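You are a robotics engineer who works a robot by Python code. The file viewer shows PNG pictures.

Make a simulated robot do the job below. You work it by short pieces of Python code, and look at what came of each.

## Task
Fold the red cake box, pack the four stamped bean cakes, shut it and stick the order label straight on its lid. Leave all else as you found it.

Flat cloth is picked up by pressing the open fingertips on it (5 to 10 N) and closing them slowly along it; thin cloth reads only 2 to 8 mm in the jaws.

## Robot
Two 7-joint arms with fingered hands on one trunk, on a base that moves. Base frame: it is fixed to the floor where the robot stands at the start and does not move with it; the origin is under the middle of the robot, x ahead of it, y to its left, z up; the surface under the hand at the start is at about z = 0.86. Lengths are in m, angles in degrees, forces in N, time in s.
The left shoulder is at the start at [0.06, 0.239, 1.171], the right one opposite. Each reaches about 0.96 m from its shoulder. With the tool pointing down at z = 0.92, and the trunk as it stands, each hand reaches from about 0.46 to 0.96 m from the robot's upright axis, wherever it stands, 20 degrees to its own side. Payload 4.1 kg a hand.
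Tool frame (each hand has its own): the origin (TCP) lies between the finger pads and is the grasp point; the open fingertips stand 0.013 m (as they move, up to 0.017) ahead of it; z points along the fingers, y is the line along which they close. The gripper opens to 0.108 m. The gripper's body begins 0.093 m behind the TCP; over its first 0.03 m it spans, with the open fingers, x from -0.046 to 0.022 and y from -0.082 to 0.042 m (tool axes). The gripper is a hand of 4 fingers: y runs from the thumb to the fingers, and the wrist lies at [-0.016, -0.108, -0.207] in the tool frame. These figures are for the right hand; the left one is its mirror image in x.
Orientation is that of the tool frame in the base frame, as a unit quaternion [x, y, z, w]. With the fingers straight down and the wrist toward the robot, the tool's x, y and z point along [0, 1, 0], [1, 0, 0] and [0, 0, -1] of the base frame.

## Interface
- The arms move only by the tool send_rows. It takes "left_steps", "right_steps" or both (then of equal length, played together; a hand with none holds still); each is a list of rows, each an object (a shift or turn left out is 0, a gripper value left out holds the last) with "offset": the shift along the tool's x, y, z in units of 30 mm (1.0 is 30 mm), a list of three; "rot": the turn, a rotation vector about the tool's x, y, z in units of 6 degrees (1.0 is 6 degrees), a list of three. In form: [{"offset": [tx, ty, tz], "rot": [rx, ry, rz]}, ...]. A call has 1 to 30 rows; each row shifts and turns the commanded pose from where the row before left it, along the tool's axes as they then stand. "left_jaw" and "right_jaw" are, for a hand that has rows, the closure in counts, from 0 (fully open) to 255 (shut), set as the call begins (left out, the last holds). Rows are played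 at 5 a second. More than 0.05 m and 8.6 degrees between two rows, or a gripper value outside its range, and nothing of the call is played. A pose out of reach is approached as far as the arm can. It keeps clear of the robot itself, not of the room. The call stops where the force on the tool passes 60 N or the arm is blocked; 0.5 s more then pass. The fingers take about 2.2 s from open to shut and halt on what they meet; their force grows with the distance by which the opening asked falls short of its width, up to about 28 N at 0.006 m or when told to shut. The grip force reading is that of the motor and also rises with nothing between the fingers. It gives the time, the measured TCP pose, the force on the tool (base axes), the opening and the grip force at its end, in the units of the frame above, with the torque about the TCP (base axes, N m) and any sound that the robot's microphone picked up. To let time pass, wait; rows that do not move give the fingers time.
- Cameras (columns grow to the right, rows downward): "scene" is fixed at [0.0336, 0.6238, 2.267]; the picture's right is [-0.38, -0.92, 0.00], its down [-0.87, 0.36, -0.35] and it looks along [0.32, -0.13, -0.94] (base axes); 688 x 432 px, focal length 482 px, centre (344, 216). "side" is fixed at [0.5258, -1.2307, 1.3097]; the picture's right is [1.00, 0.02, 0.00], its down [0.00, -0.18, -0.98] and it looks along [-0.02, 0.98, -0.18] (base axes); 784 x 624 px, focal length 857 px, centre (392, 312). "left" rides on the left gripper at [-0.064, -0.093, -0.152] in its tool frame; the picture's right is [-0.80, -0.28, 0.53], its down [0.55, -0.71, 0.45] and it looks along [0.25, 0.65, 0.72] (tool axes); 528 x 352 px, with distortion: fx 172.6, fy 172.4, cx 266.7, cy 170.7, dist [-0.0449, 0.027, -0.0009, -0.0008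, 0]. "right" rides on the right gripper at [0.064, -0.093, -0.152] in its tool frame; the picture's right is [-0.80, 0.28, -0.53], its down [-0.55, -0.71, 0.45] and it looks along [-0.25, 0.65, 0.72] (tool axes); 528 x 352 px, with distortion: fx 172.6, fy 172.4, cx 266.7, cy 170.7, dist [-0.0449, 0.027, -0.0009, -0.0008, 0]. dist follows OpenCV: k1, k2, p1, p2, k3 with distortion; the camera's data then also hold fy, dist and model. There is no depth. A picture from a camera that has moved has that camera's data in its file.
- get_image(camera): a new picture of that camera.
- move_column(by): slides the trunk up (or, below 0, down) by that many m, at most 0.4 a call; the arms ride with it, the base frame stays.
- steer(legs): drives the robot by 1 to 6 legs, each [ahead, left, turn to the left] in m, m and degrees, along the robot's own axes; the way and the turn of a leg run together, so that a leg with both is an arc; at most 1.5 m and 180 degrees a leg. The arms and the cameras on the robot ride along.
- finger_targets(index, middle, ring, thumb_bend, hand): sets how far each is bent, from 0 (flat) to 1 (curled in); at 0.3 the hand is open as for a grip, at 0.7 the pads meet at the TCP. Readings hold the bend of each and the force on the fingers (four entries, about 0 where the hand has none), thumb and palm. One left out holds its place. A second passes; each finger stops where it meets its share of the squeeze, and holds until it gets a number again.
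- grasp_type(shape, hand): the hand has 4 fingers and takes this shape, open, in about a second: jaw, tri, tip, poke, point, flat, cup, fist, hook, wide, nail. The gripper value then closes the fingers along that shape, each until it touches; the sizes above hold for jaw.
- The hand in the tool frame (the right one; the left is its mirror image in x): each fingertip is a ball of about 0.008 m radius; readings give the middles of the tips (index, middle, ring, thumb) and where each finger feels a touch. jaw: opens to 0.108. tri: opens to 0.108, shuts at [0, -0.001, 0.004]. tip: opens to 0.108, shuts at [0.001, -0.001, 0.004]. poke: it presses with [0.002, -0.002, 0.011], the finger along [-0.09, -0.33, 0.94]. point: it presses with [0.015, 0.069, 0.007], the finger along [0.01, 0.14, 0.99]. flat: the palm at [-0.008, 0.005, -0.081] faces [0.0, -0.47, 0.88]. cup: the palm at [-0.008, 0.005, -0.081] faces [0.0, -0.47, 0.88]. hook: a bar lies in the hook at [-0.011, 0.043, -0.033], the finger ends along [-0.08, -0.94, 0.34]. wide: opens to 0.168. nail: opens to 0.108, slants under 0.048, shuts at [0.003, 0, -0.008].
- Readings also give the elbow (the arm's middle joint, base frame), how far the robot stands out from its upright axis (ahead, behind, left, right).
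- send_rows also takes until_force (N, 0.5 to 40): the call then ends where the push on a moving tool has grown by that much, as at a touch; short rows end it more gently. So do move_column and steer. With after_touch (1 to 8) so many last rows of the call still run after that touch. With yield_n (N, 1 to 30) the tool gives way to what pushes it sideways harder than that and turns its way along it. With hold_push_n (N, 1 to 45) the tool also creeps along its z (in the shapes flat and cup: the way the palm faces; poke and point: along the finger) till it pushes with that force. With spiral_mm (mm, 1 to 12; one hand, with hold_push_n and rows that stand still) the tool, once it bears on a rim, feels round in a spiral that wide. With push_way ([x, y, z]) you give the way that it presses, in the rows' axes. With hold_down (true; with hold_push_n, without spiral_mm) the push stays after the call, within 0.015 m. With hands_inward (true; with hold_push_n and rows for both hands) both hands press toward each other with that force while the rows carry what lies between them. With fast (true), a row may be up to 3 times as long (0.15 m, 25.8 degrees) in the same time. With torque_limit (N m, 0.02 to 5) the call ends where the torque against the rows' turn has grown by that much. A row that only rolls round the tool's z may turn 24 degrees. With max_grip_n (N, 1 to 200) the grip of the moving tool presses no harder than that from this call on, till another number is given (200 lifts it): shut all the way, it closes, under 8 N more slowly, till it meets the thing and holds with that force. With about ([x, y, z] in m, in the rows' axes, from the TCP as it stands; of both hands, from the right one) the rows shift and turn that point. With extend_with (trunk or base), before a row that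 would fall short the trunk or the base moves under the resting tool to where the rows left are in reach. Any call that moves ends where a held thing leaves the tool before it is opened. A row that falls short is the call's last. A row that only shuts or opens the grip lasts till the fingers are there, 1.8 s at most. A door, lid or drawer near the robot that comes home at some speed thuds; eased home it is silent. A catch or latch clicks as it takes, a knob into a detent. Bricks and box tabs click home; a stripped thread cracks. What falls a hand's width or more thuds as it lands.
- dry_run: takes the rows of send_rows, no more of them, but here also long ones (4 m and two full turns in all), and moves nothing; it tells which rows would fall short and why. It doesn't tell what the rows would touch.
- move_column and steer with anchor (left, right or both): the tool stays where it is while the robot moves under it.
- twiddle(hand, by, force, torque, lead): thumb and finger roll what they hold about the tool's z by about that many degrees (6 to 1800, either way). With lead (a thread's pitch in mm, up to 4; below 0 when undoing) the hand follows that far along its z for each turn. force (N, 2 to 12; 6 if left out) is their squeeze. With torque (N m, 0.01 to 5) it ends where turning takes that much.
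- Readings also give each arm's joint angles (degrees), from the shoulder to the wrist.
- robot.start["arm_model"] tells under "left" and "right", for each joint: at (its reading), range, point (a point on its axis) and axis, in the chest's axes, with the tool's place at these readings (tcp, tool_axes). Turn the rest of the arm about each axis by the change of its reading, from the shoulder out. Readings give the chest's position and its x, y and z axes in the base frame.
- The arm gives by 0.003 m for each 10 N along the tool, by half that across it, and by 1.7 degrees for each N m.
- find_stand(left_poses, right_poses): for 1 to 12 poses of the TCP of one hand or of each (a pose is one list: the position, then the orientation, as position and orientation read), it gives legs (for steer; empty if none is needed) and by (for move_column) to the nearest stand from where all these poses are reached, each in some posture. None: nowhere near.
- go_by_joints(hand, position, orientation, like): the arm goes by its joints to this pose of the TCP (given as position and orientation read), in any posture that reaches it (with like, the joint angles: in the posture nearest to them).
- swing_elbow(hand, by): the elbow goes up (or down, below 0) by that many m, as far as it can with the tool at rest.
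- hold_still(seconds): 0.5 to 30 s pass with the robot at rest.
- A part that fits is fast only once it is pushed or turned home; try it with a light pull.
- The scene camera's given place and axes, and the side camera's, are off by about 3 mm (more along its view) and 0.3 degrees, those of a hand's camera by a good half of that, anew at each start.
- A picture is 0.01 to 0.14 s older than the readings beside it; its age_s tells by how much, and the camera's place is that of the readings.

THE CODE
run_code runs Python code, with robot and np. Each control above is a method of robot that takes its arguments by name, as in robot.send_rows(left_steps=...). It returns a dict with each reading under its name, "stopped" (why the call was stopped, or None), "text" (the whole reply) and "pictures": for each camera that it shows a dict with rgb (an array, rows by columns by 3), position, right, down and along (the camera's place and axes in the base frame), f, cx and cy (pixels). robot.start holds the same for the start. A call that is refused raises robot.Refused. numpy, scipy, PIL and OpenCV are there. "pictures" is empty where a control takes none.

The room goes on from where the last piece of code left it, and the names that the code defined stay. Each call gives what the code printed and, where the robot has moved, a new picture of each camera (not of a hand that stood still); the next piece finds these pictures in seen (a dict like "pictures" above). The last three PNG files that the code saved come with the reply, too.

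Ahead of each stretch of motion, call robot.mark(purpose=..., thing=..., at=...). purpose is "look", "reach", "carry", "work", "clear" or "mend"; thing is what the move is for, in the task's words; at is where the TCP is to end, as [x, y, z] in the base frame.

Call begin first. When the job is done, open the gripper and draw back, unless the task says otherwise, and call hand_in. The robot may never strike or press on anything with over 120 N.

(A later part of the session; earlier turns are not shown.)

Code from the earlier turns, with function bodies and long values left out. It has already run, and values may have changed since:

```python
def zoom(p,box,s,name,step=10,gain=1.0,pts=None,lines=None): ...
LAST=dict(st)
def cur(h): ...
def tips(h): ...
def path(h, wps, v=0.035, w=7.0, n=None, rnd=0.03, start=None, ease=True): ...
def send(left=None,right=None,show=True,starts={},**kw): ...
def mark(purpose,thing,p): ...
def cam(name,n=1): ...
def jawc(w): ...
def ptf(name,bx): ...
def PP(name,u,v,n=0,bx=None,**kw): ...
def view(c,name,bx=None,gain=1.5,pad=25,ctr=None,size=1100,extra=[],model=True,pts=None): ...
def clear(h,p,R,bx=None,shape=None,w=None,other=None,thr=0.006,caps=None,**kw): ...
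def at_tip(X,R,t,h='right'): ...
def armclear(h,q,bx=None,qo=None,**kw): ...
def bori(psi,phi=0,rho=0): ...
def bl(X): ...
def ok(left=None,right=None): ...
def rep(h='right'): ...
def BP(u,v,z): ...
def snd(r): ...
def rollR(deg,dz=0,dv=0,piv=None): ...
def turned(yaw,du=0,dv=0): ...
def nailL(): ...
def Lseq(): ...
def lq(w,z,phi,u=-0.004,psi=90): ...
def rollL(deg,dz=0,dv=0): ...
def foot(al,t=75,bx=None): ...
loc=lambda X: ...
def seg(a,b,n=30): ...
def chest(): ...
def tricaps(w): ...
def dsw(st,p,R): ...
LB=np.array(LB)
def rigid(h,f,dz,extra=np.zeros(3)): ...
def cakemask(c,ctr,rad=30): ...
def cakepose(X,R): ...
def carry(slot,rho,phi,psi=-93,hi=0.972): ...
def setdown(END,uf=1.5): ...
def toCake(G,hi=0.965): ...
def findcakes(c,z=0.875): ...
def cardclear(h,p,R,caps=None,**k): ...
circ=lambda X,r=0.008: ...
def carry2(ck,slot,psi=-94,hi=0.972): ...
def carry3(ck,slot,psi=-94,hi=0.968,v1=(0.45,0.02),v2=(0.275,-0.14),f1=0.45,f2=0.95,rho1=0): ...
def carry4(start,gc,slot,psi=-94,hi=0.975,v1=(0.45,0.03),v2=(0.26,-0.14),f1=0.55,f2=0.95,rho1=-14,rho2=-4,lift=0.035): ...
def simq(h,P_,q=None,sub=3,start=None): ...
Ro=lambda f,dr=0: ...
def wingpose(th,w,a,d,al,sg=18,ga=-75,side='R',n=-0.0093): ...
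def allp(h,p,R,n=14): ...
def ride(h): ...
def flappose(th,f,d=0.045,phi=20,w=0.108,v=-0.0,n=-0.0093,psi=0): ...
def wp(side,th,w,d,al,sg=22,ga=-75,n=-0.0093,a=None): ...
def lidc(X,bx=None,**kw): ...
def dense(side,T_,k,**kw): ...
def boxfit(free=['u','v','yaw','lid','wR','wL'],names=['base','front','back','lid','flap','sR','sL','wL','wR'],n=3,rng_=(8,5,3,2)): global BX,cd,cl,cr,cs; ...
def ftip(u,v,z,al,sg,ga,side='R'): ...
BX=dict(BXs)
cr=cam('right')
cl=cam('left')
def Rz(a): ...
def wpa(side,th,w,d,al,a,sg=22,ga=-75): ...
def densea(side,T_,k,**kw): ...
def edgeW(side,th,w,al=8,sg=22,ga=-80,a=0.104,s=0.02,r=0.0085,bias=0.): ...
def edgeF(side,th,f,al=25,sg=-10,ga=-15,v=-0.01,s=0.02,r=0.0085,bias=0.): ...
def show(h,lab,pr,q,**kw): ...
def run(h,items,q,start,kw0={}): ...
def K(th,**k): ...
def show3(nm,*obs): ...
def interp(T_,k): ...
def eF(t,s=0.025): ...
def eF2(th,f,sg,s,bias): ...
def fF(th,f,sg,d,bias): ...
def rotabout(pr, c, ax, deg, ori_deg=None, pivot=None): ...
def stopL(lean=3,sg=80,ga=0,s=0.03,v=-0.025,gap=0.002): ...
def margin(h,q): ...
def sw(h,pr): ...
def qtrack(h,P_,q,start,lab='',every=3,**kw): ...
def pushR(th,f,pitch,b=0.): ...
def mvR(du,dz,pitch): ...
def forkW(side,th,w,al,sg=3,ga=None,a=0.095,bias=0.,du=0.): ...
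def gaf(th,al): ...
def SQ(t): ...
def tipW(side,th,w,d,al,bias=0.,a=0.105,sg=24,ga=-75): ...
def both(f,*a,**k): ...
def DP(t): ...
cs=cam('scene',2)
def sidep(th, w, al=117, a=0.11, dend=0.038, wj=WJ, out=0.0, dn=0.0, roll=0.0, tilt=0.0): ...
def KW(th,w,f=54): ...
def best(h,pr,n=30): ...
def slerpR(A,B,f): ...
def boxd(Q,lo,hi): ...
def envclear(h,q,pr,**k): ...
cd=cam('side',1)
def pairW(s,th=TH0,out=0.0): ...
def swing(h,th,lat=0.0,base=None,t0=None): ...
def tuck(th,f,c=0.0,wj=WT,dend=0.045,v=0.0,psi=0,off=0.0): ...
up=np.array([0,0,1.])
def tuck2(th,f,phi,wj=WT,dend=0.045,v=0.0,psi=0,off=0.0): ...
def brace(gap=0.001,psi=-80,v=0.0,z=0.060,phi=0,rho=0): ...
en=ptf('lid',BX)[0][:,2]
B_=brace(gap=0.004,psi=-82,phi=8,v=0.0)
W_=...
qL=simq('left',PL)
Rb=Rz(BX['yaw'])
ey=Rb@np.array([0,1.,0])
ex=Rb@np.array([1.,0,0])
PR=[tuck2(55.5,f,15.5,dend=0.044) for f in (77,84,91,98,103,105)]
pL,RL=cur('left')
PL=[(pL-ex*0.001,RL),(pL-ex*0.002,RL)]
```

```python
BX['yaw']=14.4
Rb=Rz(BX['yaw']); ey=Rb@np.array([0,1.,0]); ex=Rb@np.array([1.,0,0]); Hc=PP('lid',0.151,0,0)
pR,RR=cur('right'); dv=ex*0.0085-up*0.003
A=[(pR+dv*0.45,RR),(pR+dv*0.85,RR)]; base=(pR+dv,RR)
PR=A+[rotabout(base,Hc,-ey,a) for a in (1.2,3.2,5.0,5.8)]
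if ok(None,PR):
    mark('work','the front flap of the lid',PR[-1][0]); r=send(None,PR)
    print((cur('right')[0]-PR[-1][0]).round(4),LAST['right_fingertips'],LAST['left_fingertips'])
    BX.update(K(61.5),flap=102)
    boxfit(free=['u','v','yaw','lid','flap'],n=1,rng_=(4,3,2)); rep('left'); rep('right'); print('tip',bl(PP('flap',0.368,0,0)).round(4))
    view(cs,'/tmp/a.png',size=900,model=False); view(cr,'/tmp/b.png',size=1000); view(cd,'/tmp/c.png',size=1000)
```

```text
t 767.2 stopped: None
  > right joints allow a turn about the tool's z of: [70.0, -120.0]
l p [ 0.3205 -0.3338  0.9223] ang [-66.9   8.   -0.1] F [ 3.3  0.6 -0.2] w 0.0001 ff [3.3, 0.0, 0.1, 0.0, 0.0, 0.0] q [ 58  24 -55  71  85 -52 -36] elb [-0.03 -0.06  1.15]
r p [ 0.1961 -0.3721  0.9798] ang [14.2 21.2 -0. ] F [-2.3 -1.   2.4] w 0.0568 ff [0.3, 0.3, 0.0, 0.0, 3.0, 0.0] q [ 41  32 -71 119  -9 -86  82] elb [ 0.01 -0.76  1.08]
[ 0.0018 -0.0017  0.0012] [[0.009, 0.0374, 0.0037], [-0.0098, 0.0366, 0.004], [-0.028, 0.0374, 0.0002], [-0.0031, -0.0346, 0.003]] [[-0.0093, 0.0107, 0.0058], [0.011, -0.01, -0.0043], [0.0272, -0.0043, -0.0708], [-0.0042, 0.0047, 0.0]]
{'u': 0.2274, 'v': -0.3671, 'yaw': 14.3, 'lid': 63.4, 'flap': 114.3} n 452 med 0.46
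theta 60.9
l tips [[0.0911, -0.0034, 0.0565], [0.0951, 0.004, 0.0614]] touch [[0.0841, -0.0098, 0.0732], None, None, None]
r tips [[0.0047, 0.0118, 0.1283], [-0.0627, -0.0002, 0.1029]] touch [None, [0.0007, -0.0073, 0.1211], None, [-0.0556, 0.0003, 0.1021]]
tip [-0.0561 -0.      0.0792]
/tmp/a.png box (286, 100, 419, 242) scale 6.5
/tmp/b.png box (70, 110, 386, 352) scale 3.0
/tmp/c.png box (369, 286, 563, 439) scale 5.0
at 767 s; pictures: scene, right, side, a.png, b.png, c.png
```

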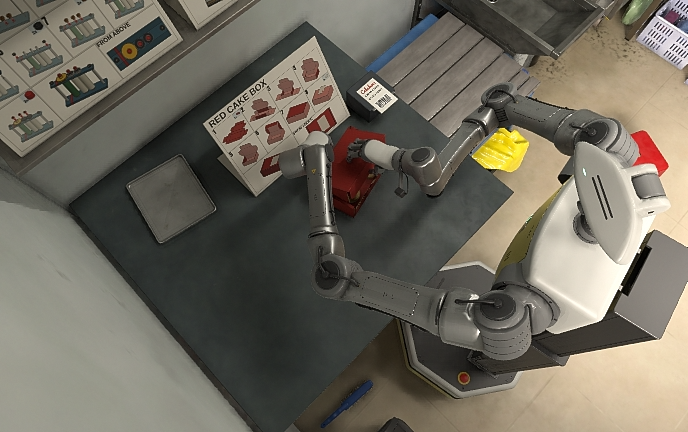

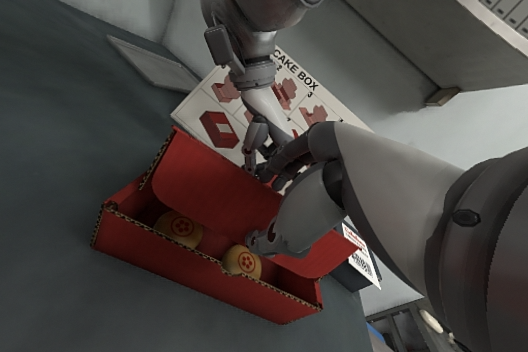

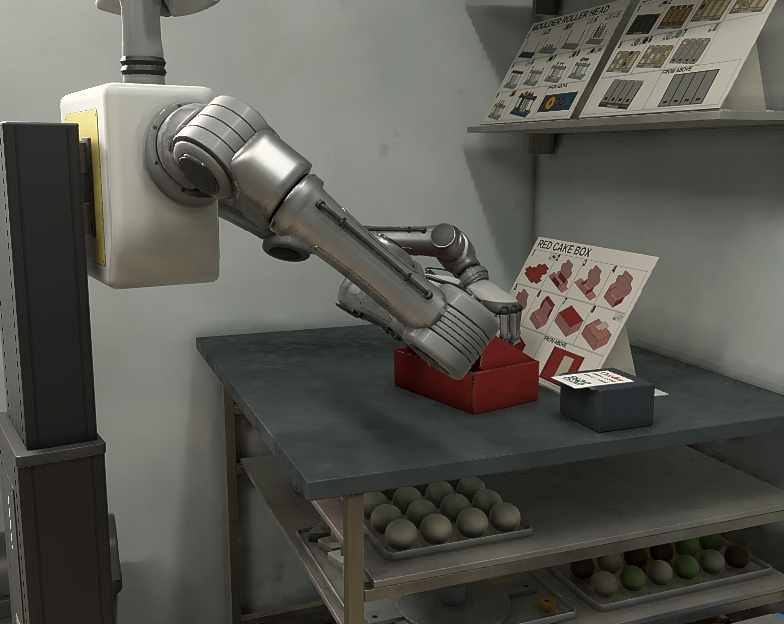

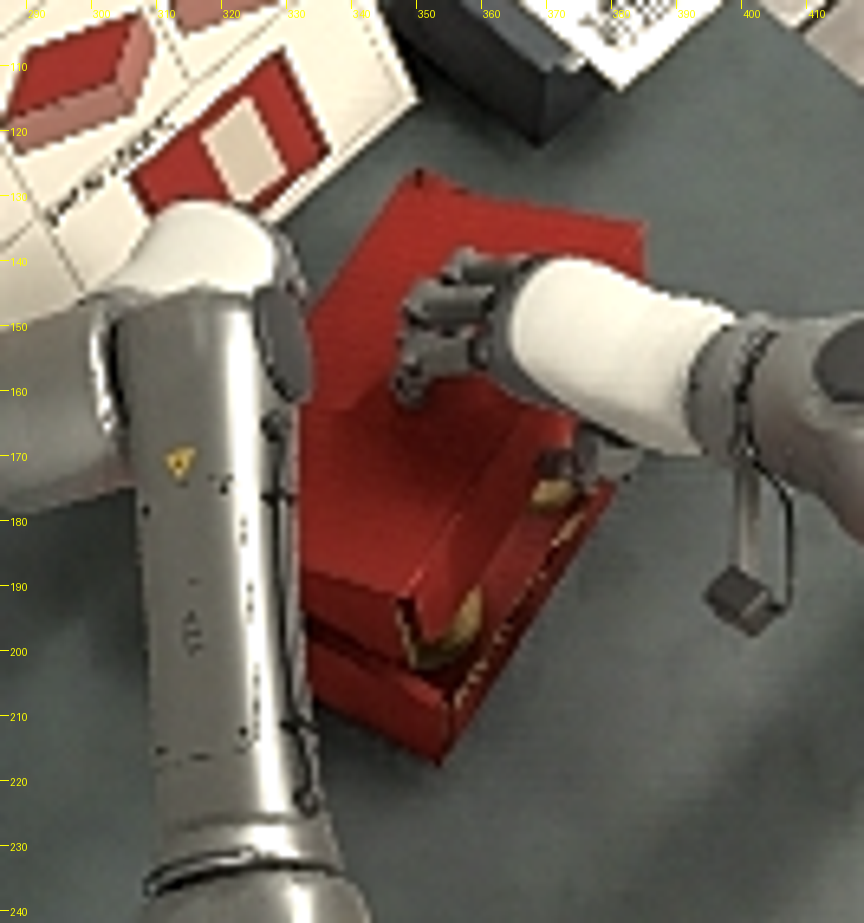

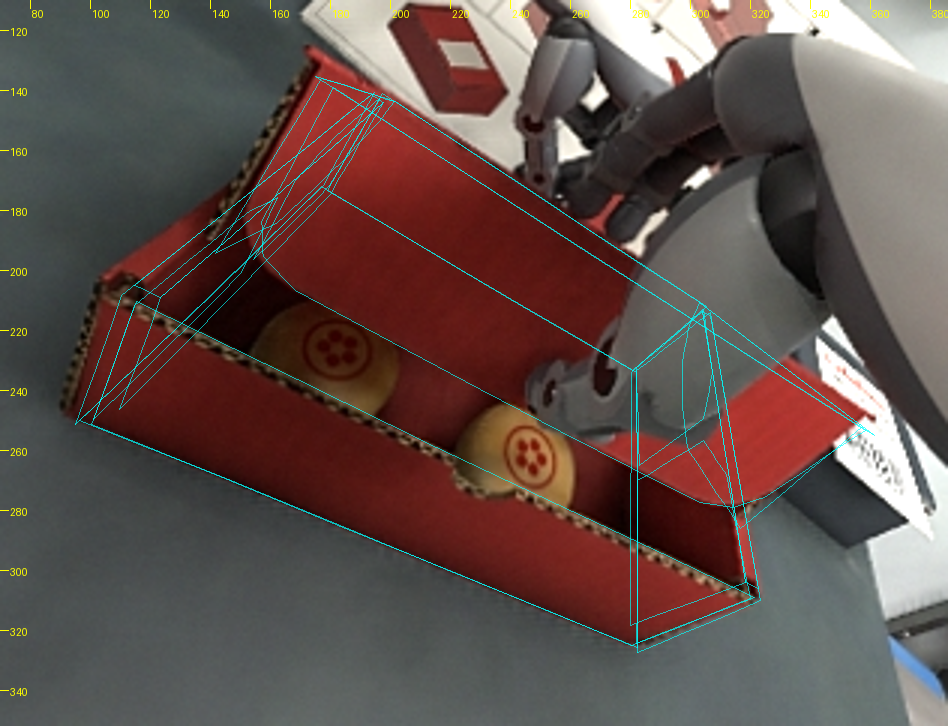

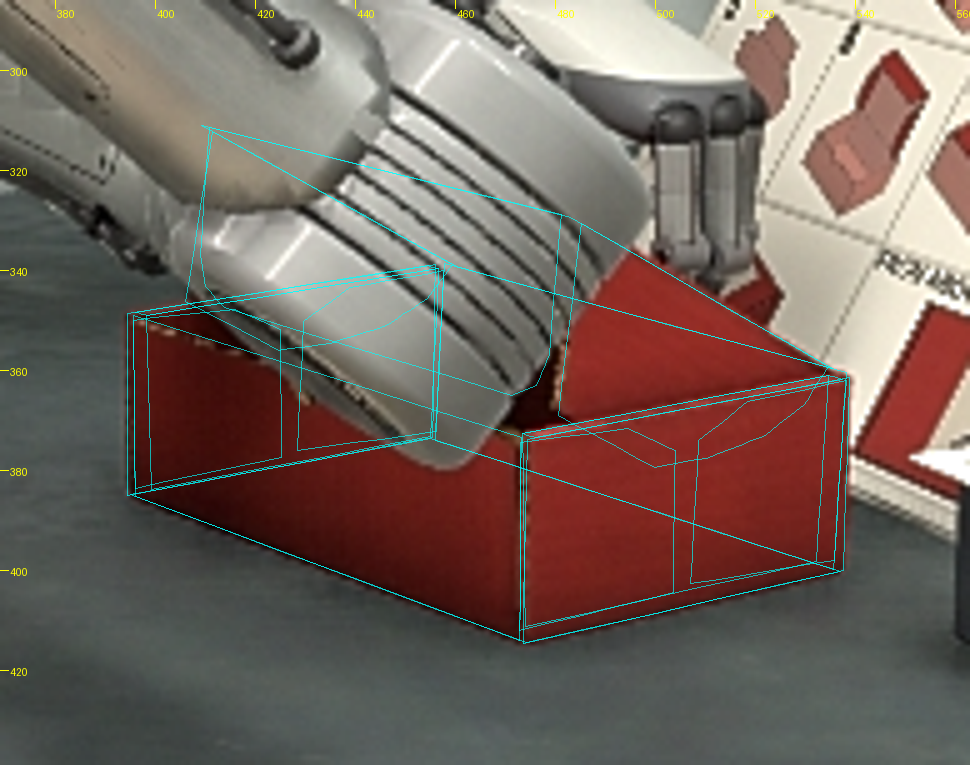

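```python
Rb=Rz(BX['yaw']); ey=Rb@np.array([0,1.,0]); ex=Rb@np.array([1.,0,0]); Hc=PP('lid',0.151,0,0)
base=cur('right'); PA=[rotabout(base,Hc,-ey,a) for a in (1.5,4.0,6.7,8.7)]
ti=tips('right')[0]; q_=bl(ti)-bl(Hc); r_=np.hypot(q_[0],q_[2]); a0=np.sqrt(r_**2-0.0092**2); thk=np.degrees(np.arctan2(-q_[0],q_[2])+np.arctan2(0.0092,a0)); print('a',a0,'theta by finger',thk)
def fpose(th,phi,w,a):
    X=PP('lid',0.151+a,bl(ti)[1],-0.0092,**K(th)); return at_tip(X,bori(0,phi),(0.009,w/2+0.0085,0.004))
t1=thk+8.7
PB=[fpose(*x) for x in [(t1+0.6,23.5,0.067,a0),(t1+1.5,17.5,0.077,a0-0.001),(t1+3,12.5,0.085,a0-0.002),(74.5,9.5,0.085,a0-0.003),(78,8,0.085,a0-0.003),(81.5,8,0.085,a0-0.003),(85,8,0.085,a0-0.003),(88,8,0.085,a0-0.003),(90,8,0.085,a0-0.003),(91,8,0.085,a0-0.003)]]
for x in PA+PB: print(bl(x[0]).round(4),end=' ')
print(clear('right',*PB[-1],shape='jaw',w=0.085,thr=0.02,**KW(90,88,85)),armclear('right',simq('right',PA+PB)[-1][0]))
if ok(None,PA+PB):
    mark('work','the lid of the box',PB[-1][0]); r=send(None,PA); snd(r)
    F=np.linalg.norm(LAST['right_force']) if 'right_force' in LAST else 0
    print([k for k in LAST if k.startswith('right')])
    if r['stopped'] is None and F<12:
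        r=send(None,PB,starts={'right':PA[-1]},right_jaw=jawc(0.085)); snd(r); rep('right')
        BX.update(K(88),flap=85)
        boxfit(free=['u','v','yaw','lid'],names=['base','front','back','lid','sR','sL'],n=1,rng_=(4,3,2))
        view(cs,'/tmp/a.png',size=900,model=False); view(cr,'/tmp/b.png',size=1000,model=False); view(cd,'/tmp/c.png',size=1000,model=False)
```

```text
a 0.09189111423349179 theta by finger 60.05683013796816
[-0.0326  0.0029  0.1153] [-0.0343  0.0029  0.1103] [-0.0359  0.0029  0.1049] [-0.0368  0.0029  0.1009] [-0.0431  0.0028  0.1024] [-0.0487  0.0028  0.1035] [-0.0534  0.0028  0.1042] [-0.0544  0.0028  0.1026] [-0.0563  0.0028  0.0988] [-0.0579  0.0028  0.0935] [-0.0591  0.0028  0.0882] [-0.0598  0.0028  0.0836] [-0.0602  0.0028  0.0805] [-0.0603  0.0028  0.0789] i2-lid 12, i3-lid -2, m2-lid 14, m3-lid -2, r2-lid 15, r3-lid 2, | other m1-palm 73 arm: table 137 box 142(flap) other 168 wall 732
t 768.5 stopped: None
  > right joints allow a turn about the tool's z of: [80.0, -250.0]
l p [ 0.3204 -0.3337  0.9224] ang [-67.1   8.   -0.1] F [ 2.6  0.8 -0.2] w 0.0001 ff [2.8, 0.0, 0.0, 0.0, 0.0, 0.0] q [ 58  24 -55  71  85 -52 -36] elb [-0.03 -0.06  1.15]
r p [ 0.1915 -0.3726  0.9622] ang [14.  29.8  0.2] F [-3.3  1.1  3.3] w 0.0582 ff [0.6, 0.9, 0.1, 0.0, 2.8, 0.1] q [ 38  33 -76 115 -24 -82  88] elb [-0.01 -0.77  1.06]
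[] None None
['right_position', 'right_orientation', 'right_wrist_force', 'right_wrist_torque', 'right_width', 'right_gripper_force', 'right_shape', 'right_bend', 'right_finger forces', 'right_fingertips', 'right_joint angles', 'right_elbow', "right joints allow a turn about the tool's z of", 'right_mean force', 'right hand out of reach, approached as far as the arm can', 'right_touch']
t 771.0 stopped: None
  > right joints allow a turn about the tool's z of: [40.0, -90.0]
l p [ 0.3189 -0.3336  0.9215] ang [-67.2   8.   -0.2] F [-0.7 -0.4  0. ] w 0.0001 ff [0.1, 0.0, 0.0, 0.0, 0.0, 0.0] q [ 58  24 -55  71  85 -52 -36] elb [-0.03 -0.06  1.15]
r p [ 0.1693 -0.3769  0.9406] ang [14.3  8.4  0.2] F [1.1 0.2 2.9] w 0.0858 ff [0.1, 3.6, 0.0, 0.0, 0.0, 0.0] q [ 40  32 -69 119   3 -89  80] elb [ 0.   -0.76  1.07]
[] None None
r tips [[-0.0087, 0.0139, 0.082], [-0.108, -0.0013, 0.0684]] touch [None, [-0.0081, -0.0065, 0.0732], None, None]
{'u': 0.2259, 'v': -0.3677, 'yaw': 13.6, 'lid': 91.8} n 391 med 0.65
theta 89.3
/tmp/a.png box (286, 100, 420, 242) scale 6.5
/tmp/b.png box (114, 76, 365, 307) scale 4.0
/tmp/c.png box (369, 313, 563, 439) scale 5.0
at 771 s; pictures: scene, right, side, a.png, b.png, c.png
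```

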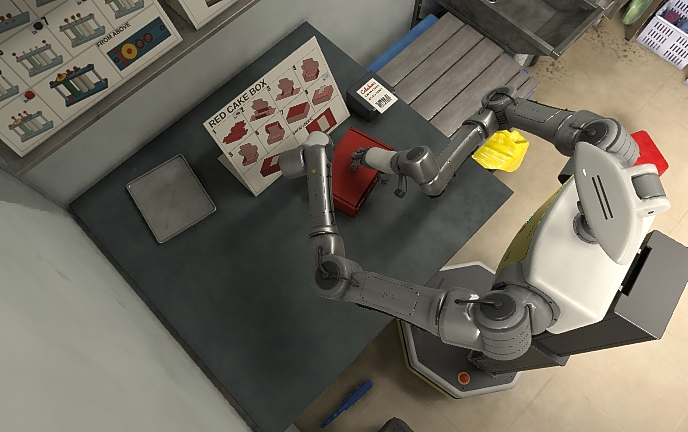

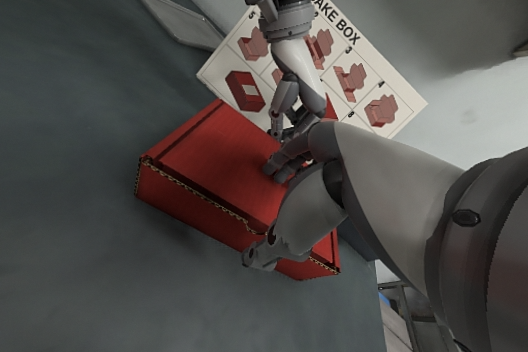

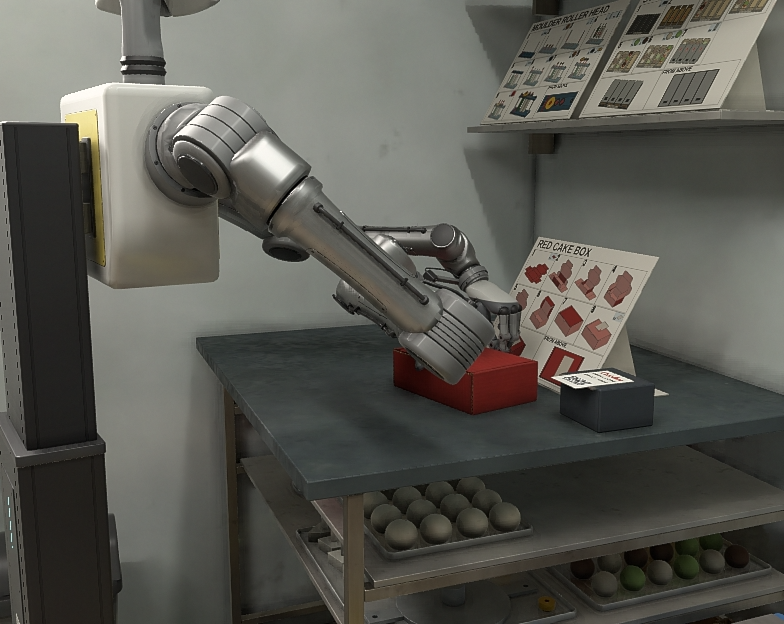

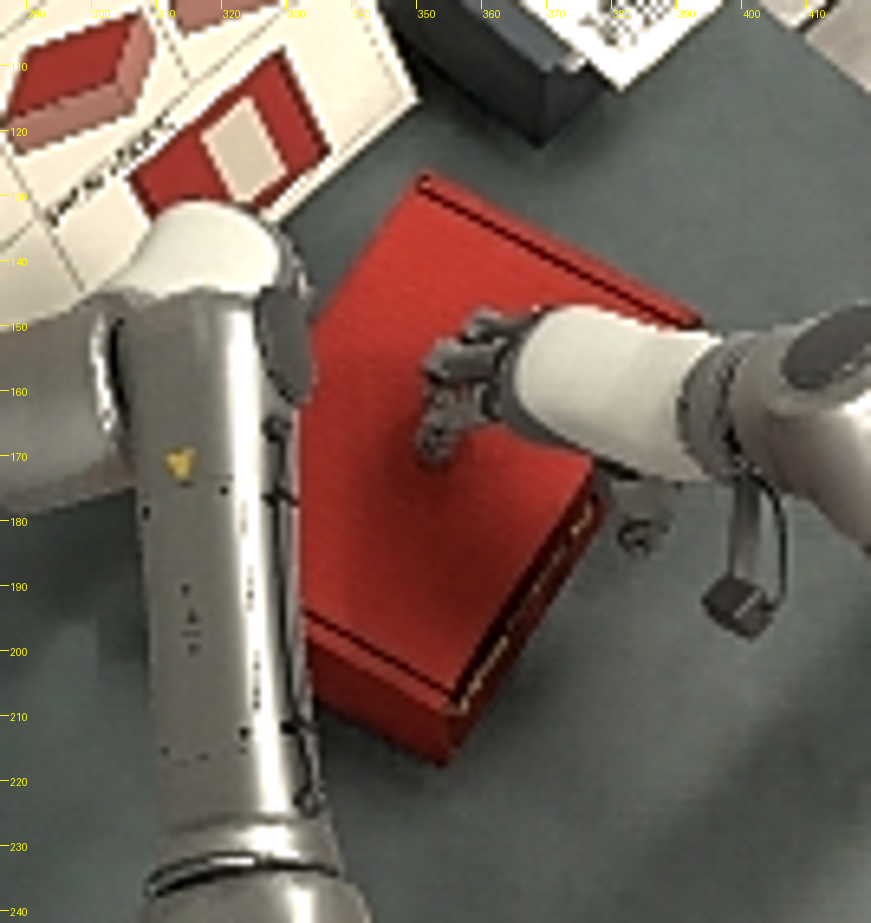

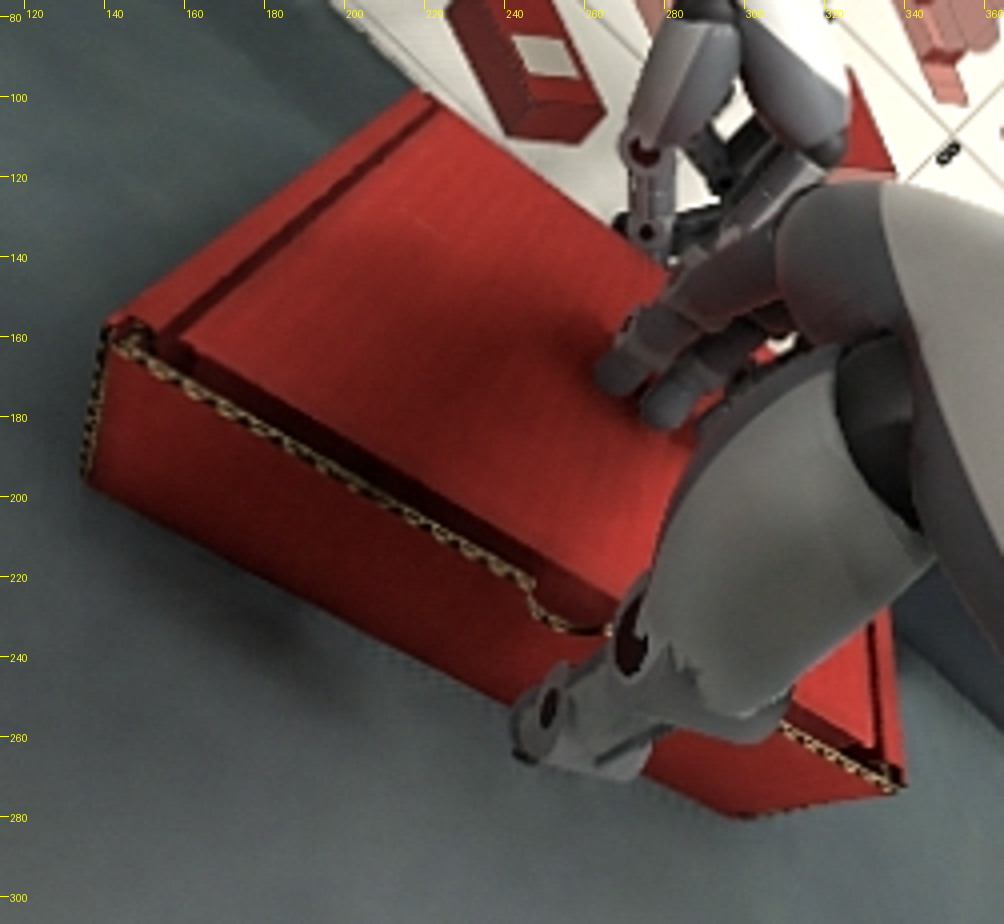

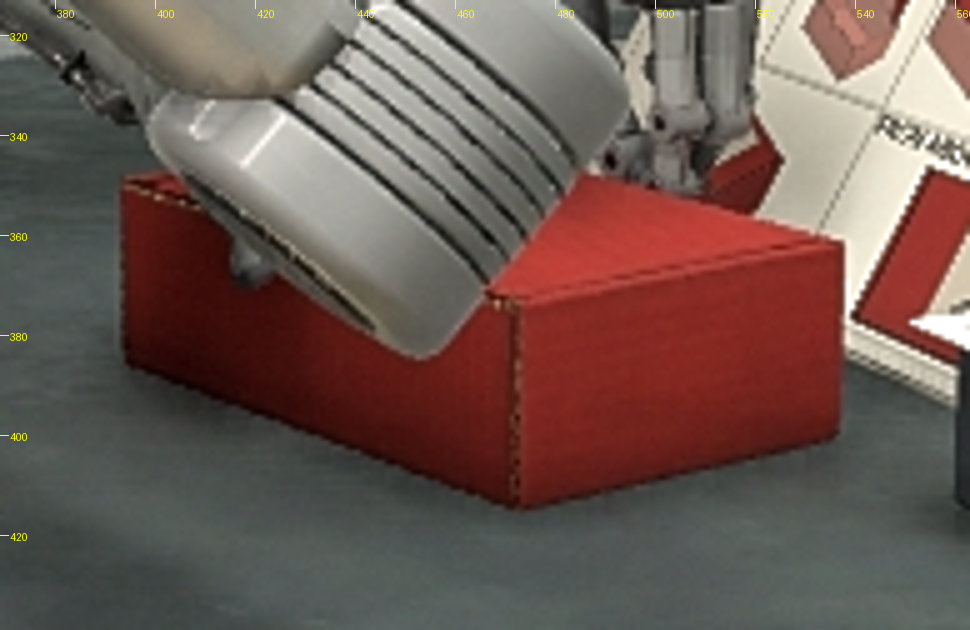

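```python
pR,RR=cur('right')
PR=[(pR-up*0.002*k,RR) for k in range(1,7)]
mark('work','the lid of the box',PR[2][0]); r=send(None,PR,until_force=7); print(r['text'][:1500]); rep('right')
cd=cam('side',1); cr=cam('right',1); view(cr,'/tmp/b.png',size=1000,model=False); view(cd,'/tmp/c.png',size=1000,model=False)
```

```text
t 772.4 stopped: stopped in row 5 (right hand): the force on the tool changed by as much as was asked; the commanded pose now lies on the row's line, as far along as the tool got
  > right joints allow a turn about the tool's z of: [40.0, -90.0]
  > stopped in row 5 (right hand): the force on the tool changed by as much as was asked; the commanded pose now lies on the row's line, as far along as the tool got
l p [ 0.3189 -0.3338  0.9217] ang [-67.2   8.   -0.2] F [ 0.3  0.5 -0.2] w 0.0001 ff [0.1, 0.0, 0.0, 0.1, 0.1, 0.0] q [ 58  24 -55  71  85 -52 -36] elb [-0.03 -0.06  1.15]
r p [ 0.1692 -0.3778  0.9401] ang [14.2  8.6  0.2] F [ 0.1 -0.   2.3] w 0.0859 ff [0.0, 2.7, 0.1, 0.1, 0.0, 0.0] q [ 40  32 -70 119   3 -89  80] elb [ 0.   -0.76  1.07]
time_s: 772.4
left_position: [0.7067, 0.4215, 0.9217]
left_orientation: [0.921, 0.382, 0.025, 0.065]
left_wrist_force: [0.1, 0.6, -0.2]
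left_wrist_torque: [0.02, -0.02, 0.0]
left_width: 0.0001
left_gripper_force: 28.2
left_shape: tri
left_bend: [0.66, 0.76, 1.0, 0.71]
left_finger forces: [0.1, 0.0, 0.0, 0.1, 0.1, 0.0]
left_fingertips: [[-0.0101, 0.0115, 0.0057], [0.011, -0.01, -0.0043], [0.0272, -0.0043, -0.0708], [-0.0042, 0.0047, 0.0]]
left_joint angles: [58.3, 24.2, -54.7, 70.8, 84.7, -52.1, -35.8]
left_elbow: [0.2757, 0.5436, 1.154]
right_position: [0.5848, 0.3241, 0.9401]
right_orientation: [0.449, 0.89, 0.068, 0.032]
right_wrist_force: [0.1, 0.0, 2.3]
right_wrist_torque: [0.06, -0.16, -0.04]
right_width: 0.0859
right_gripper_force: 0.0
right_shape: jaw
right_bend: [0.38, 0.39, 0.39, 0.38]
right_finger forces: [0.0, 2.7, 0.1, 0.1, 0.0, 0.0]
right_fingertips: [[0.0091, 0.0499, 0.0043], [-0.0098, 0.0488, 0.0043], [-0.0271, 0.0514, 0.0001], [-0.0061, -0.0503, 0.0033]]
right_touch: [-, [-0.0124, 0.0488, 0.0128], -, -]
right_joint angles: [40.3, 31.9, -69.9, 119.0, 3.0, -88.7, 80.5]
right_elbow: [0.5764, -0.0941, 1.07]
right joints allow a turn about the tool's z of: [40.0, -90.0]
trunk travel left (down, up): [-0.82, 0.12]
robot x, y, heading: [0.0863, 0.0549, 32.0]
stands out: [0.773, 0.289, 0.393, 0.452]
chest position: [0.0903, 0.0576, 1.3116]
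chest axes: [[0.8449, 0.5349, -0.0042], [-0.5349, 0.8449, 0.0002], [0.0036, 0.0021, 1.0]]
stopped in row 5 (right hand): the force
r tips [[-0.0075, 0.0131, 0.0818], [-0.1066, -0.0032, 0.0677]] touch [None, [-0.0071, -0.0084, 0.0731], None, None]
/tmp/b.png box (114, 75, 366, 306) scale 4.0
/tmp/c.png box (369, 313, 563, 439) scale 5.0
at 772 s; pictures: scene, side, b.png, c.png
```

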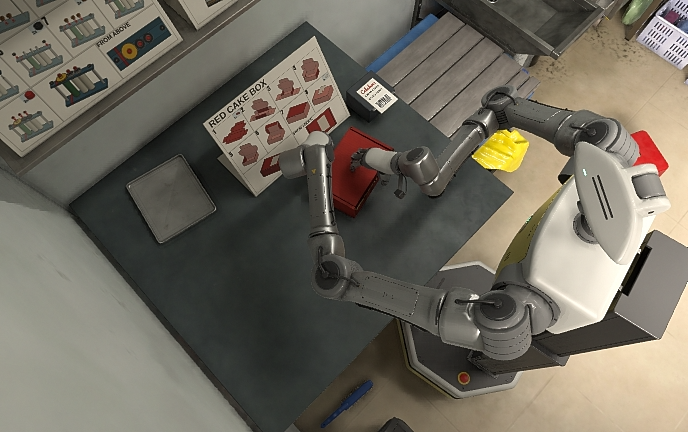

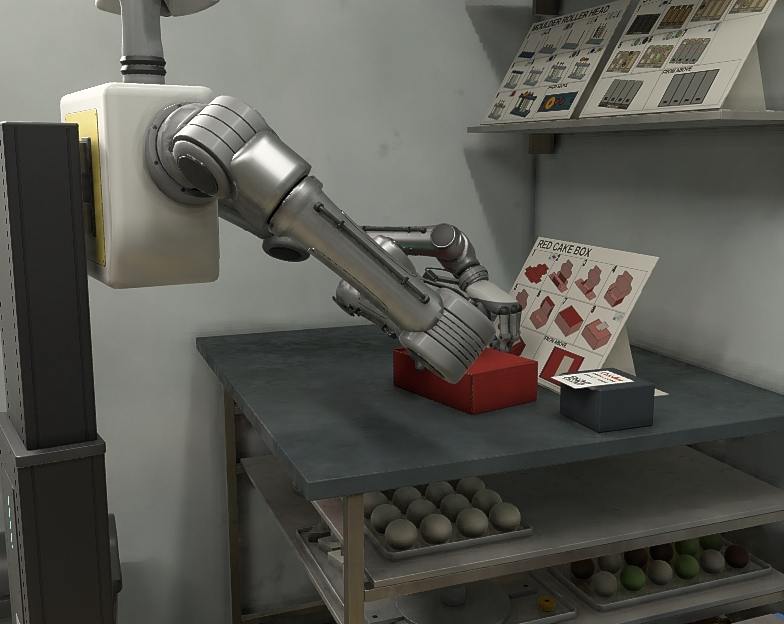

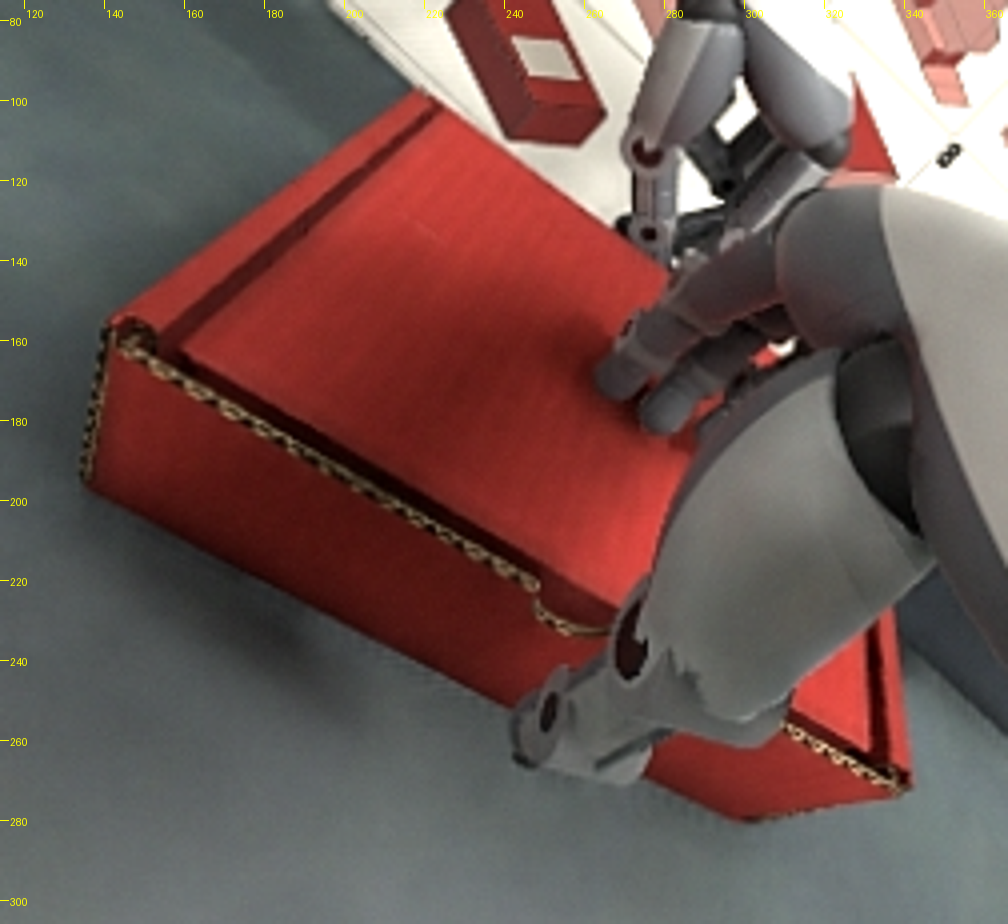

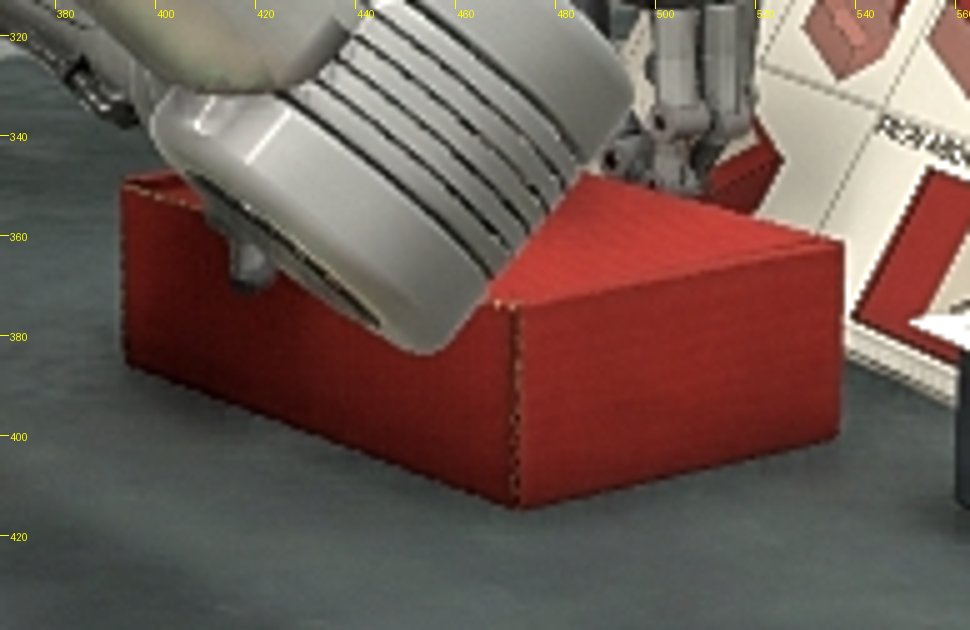

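```python
pR,RR=cur('right')
PR=[(pR+up*z,RR) for z in (0.002,0.006,0.011,0.015)]
mark('clear','the lid of the box',PR[-1][0]); r=send(None,PR); rep('right')
boxfit(free=['u','v','yaw','lid'],names=['base','front','back','lid','sR','sL'],n=1,rng_=(4,3,2))
view(cr,'/tmp/b.png',size=1000,model=False); view(cd,'/tmp/c.png',size=1000,model=False)
```

```text
t 773.7 stopped: None
  > right joints allow a turn about the tool's z of: [50.0, -90.0]
l p [ 0.319  -0.3337  0.9214] ang [-67.2   8.   -0.2] F [ 0.5 -0.2  0. ] w 0.0001 ff [0.1, 0.0, 0.0, 0.0, 0.0, 0.0] q [ 58  24 -55  71  85 -52 -36] elb [-0.03 -0.06  1.15]
r p [ 0.1689 -0.3783  0.9521] ang [14.3  8.2  0.3] F [-0.2  0.6 -0.7] w 0.0867 ff [0.1, 0.0, 0.1, 0.0, 0.0, 0.1] q [ 41  32 -69 121   4 -90  80] elb [ 0.01 -0.76  1.07]
r tips [[-0.008, 0.0127, 0.0934], [-0.1071, -0.0037, 0.08]] touch []
{'u': 0.2259, 'v': -0.3675, 'yaw': 13.6, 'lid': 91.9} n 386 med 0.63
theta 89.4
/tmp/b.png box (113, 82, 357, 307) scale 4.0
/tmp/c.png box (369, 313, 563, 439) scale 5.0
at 774 s; pictures: scene, right, side, b.png, c.png
```

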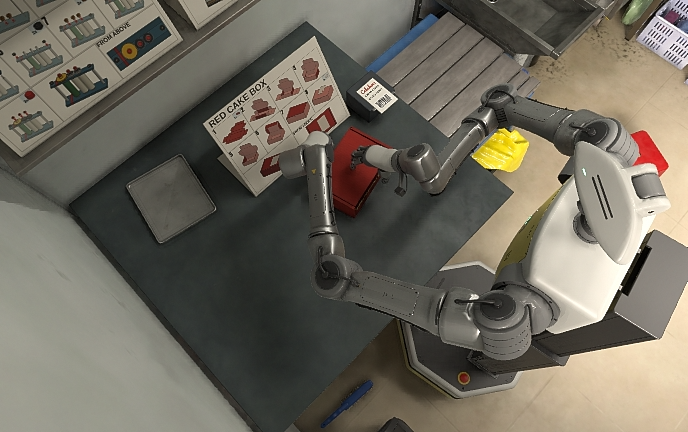

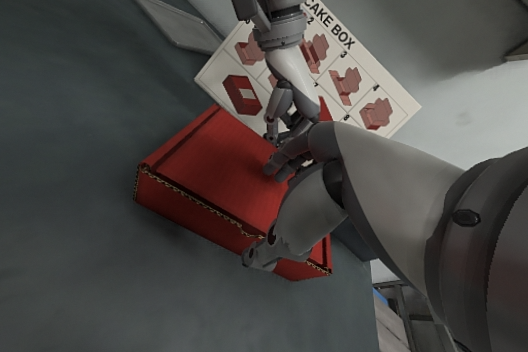

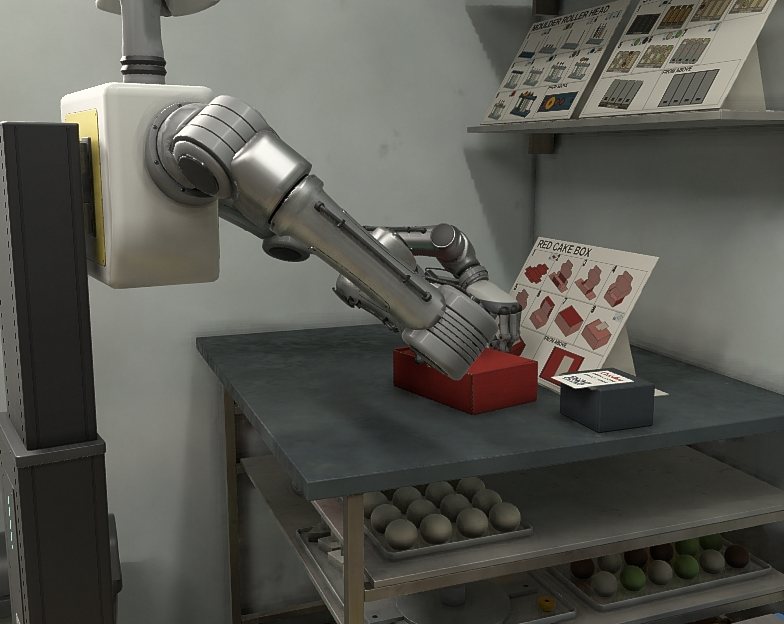

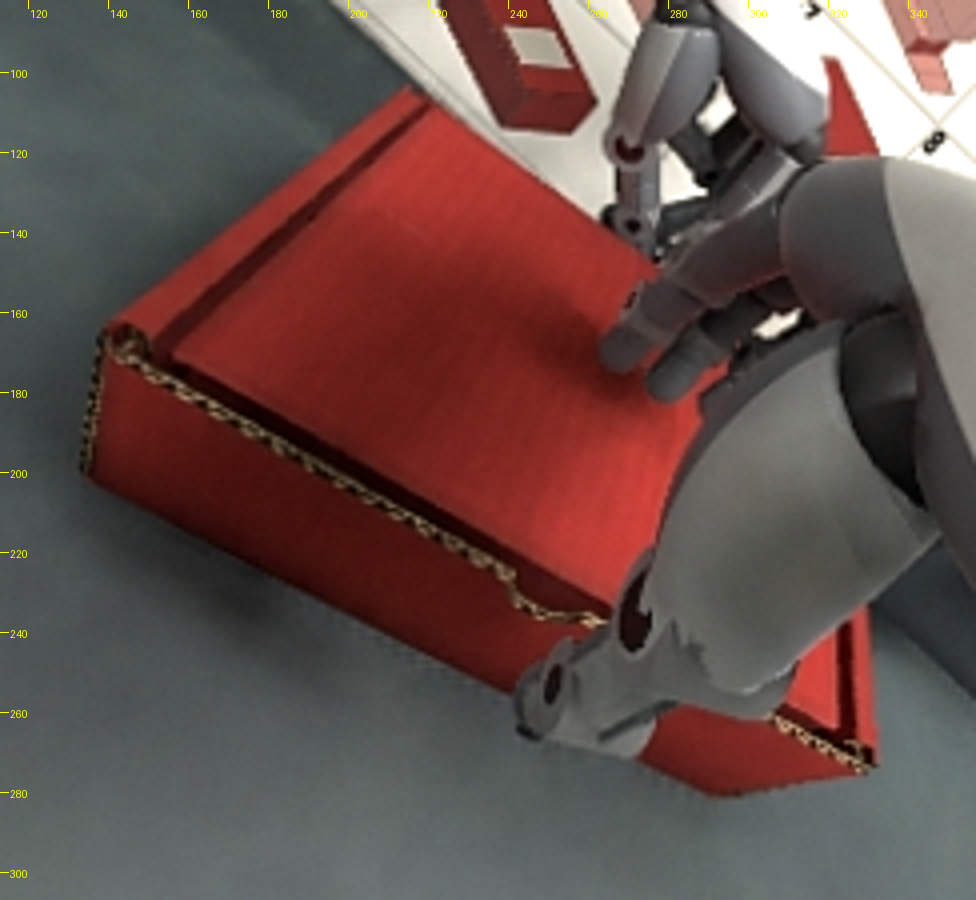

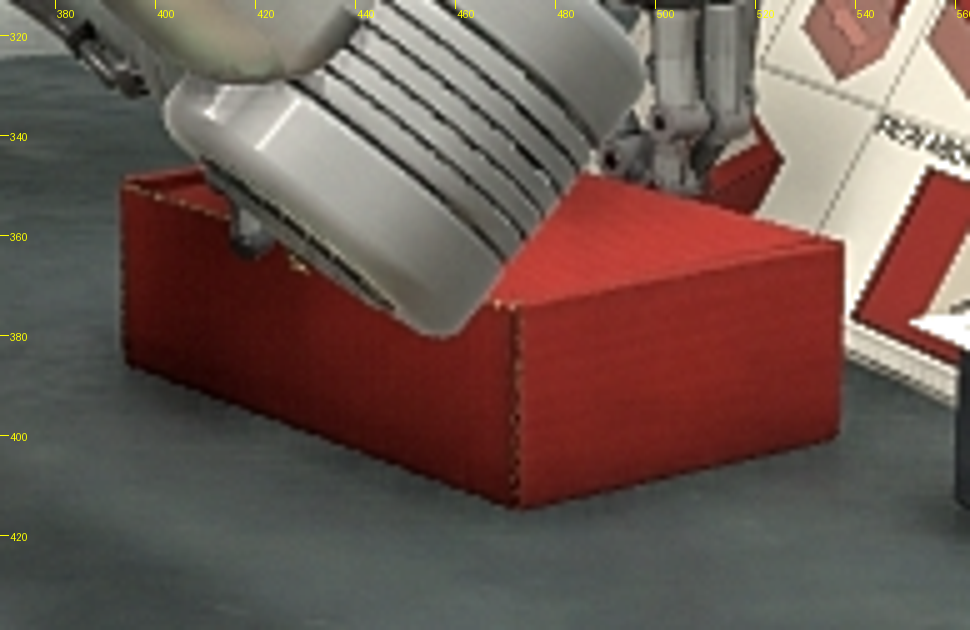

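```python
cd=cam('side',8); cs=cam('scene',8); cl=cam('left',4)
zoom(cd,(525,285,670,440),8,'/tmp/a.png',step=20,gain=1.3)
zoom(cs,(270,65,410,150),9,'/tmp/b.png',step=20,gain=1.0)
zoom(cl,(0,0,528,352),2.5,'/tmp/c.png',step=0,gain=1.2)
print(LB)
```

```text
[[ 0.411  -0.5642  0.9361]
 [ 0.4102 -0.6416  0.9349]
 [ 0.2947 -0.642   0.9335]
 [ 0.295  -0.5631  0.9332]]
at 774 s; pictures: a.png, b.png, c.png
```

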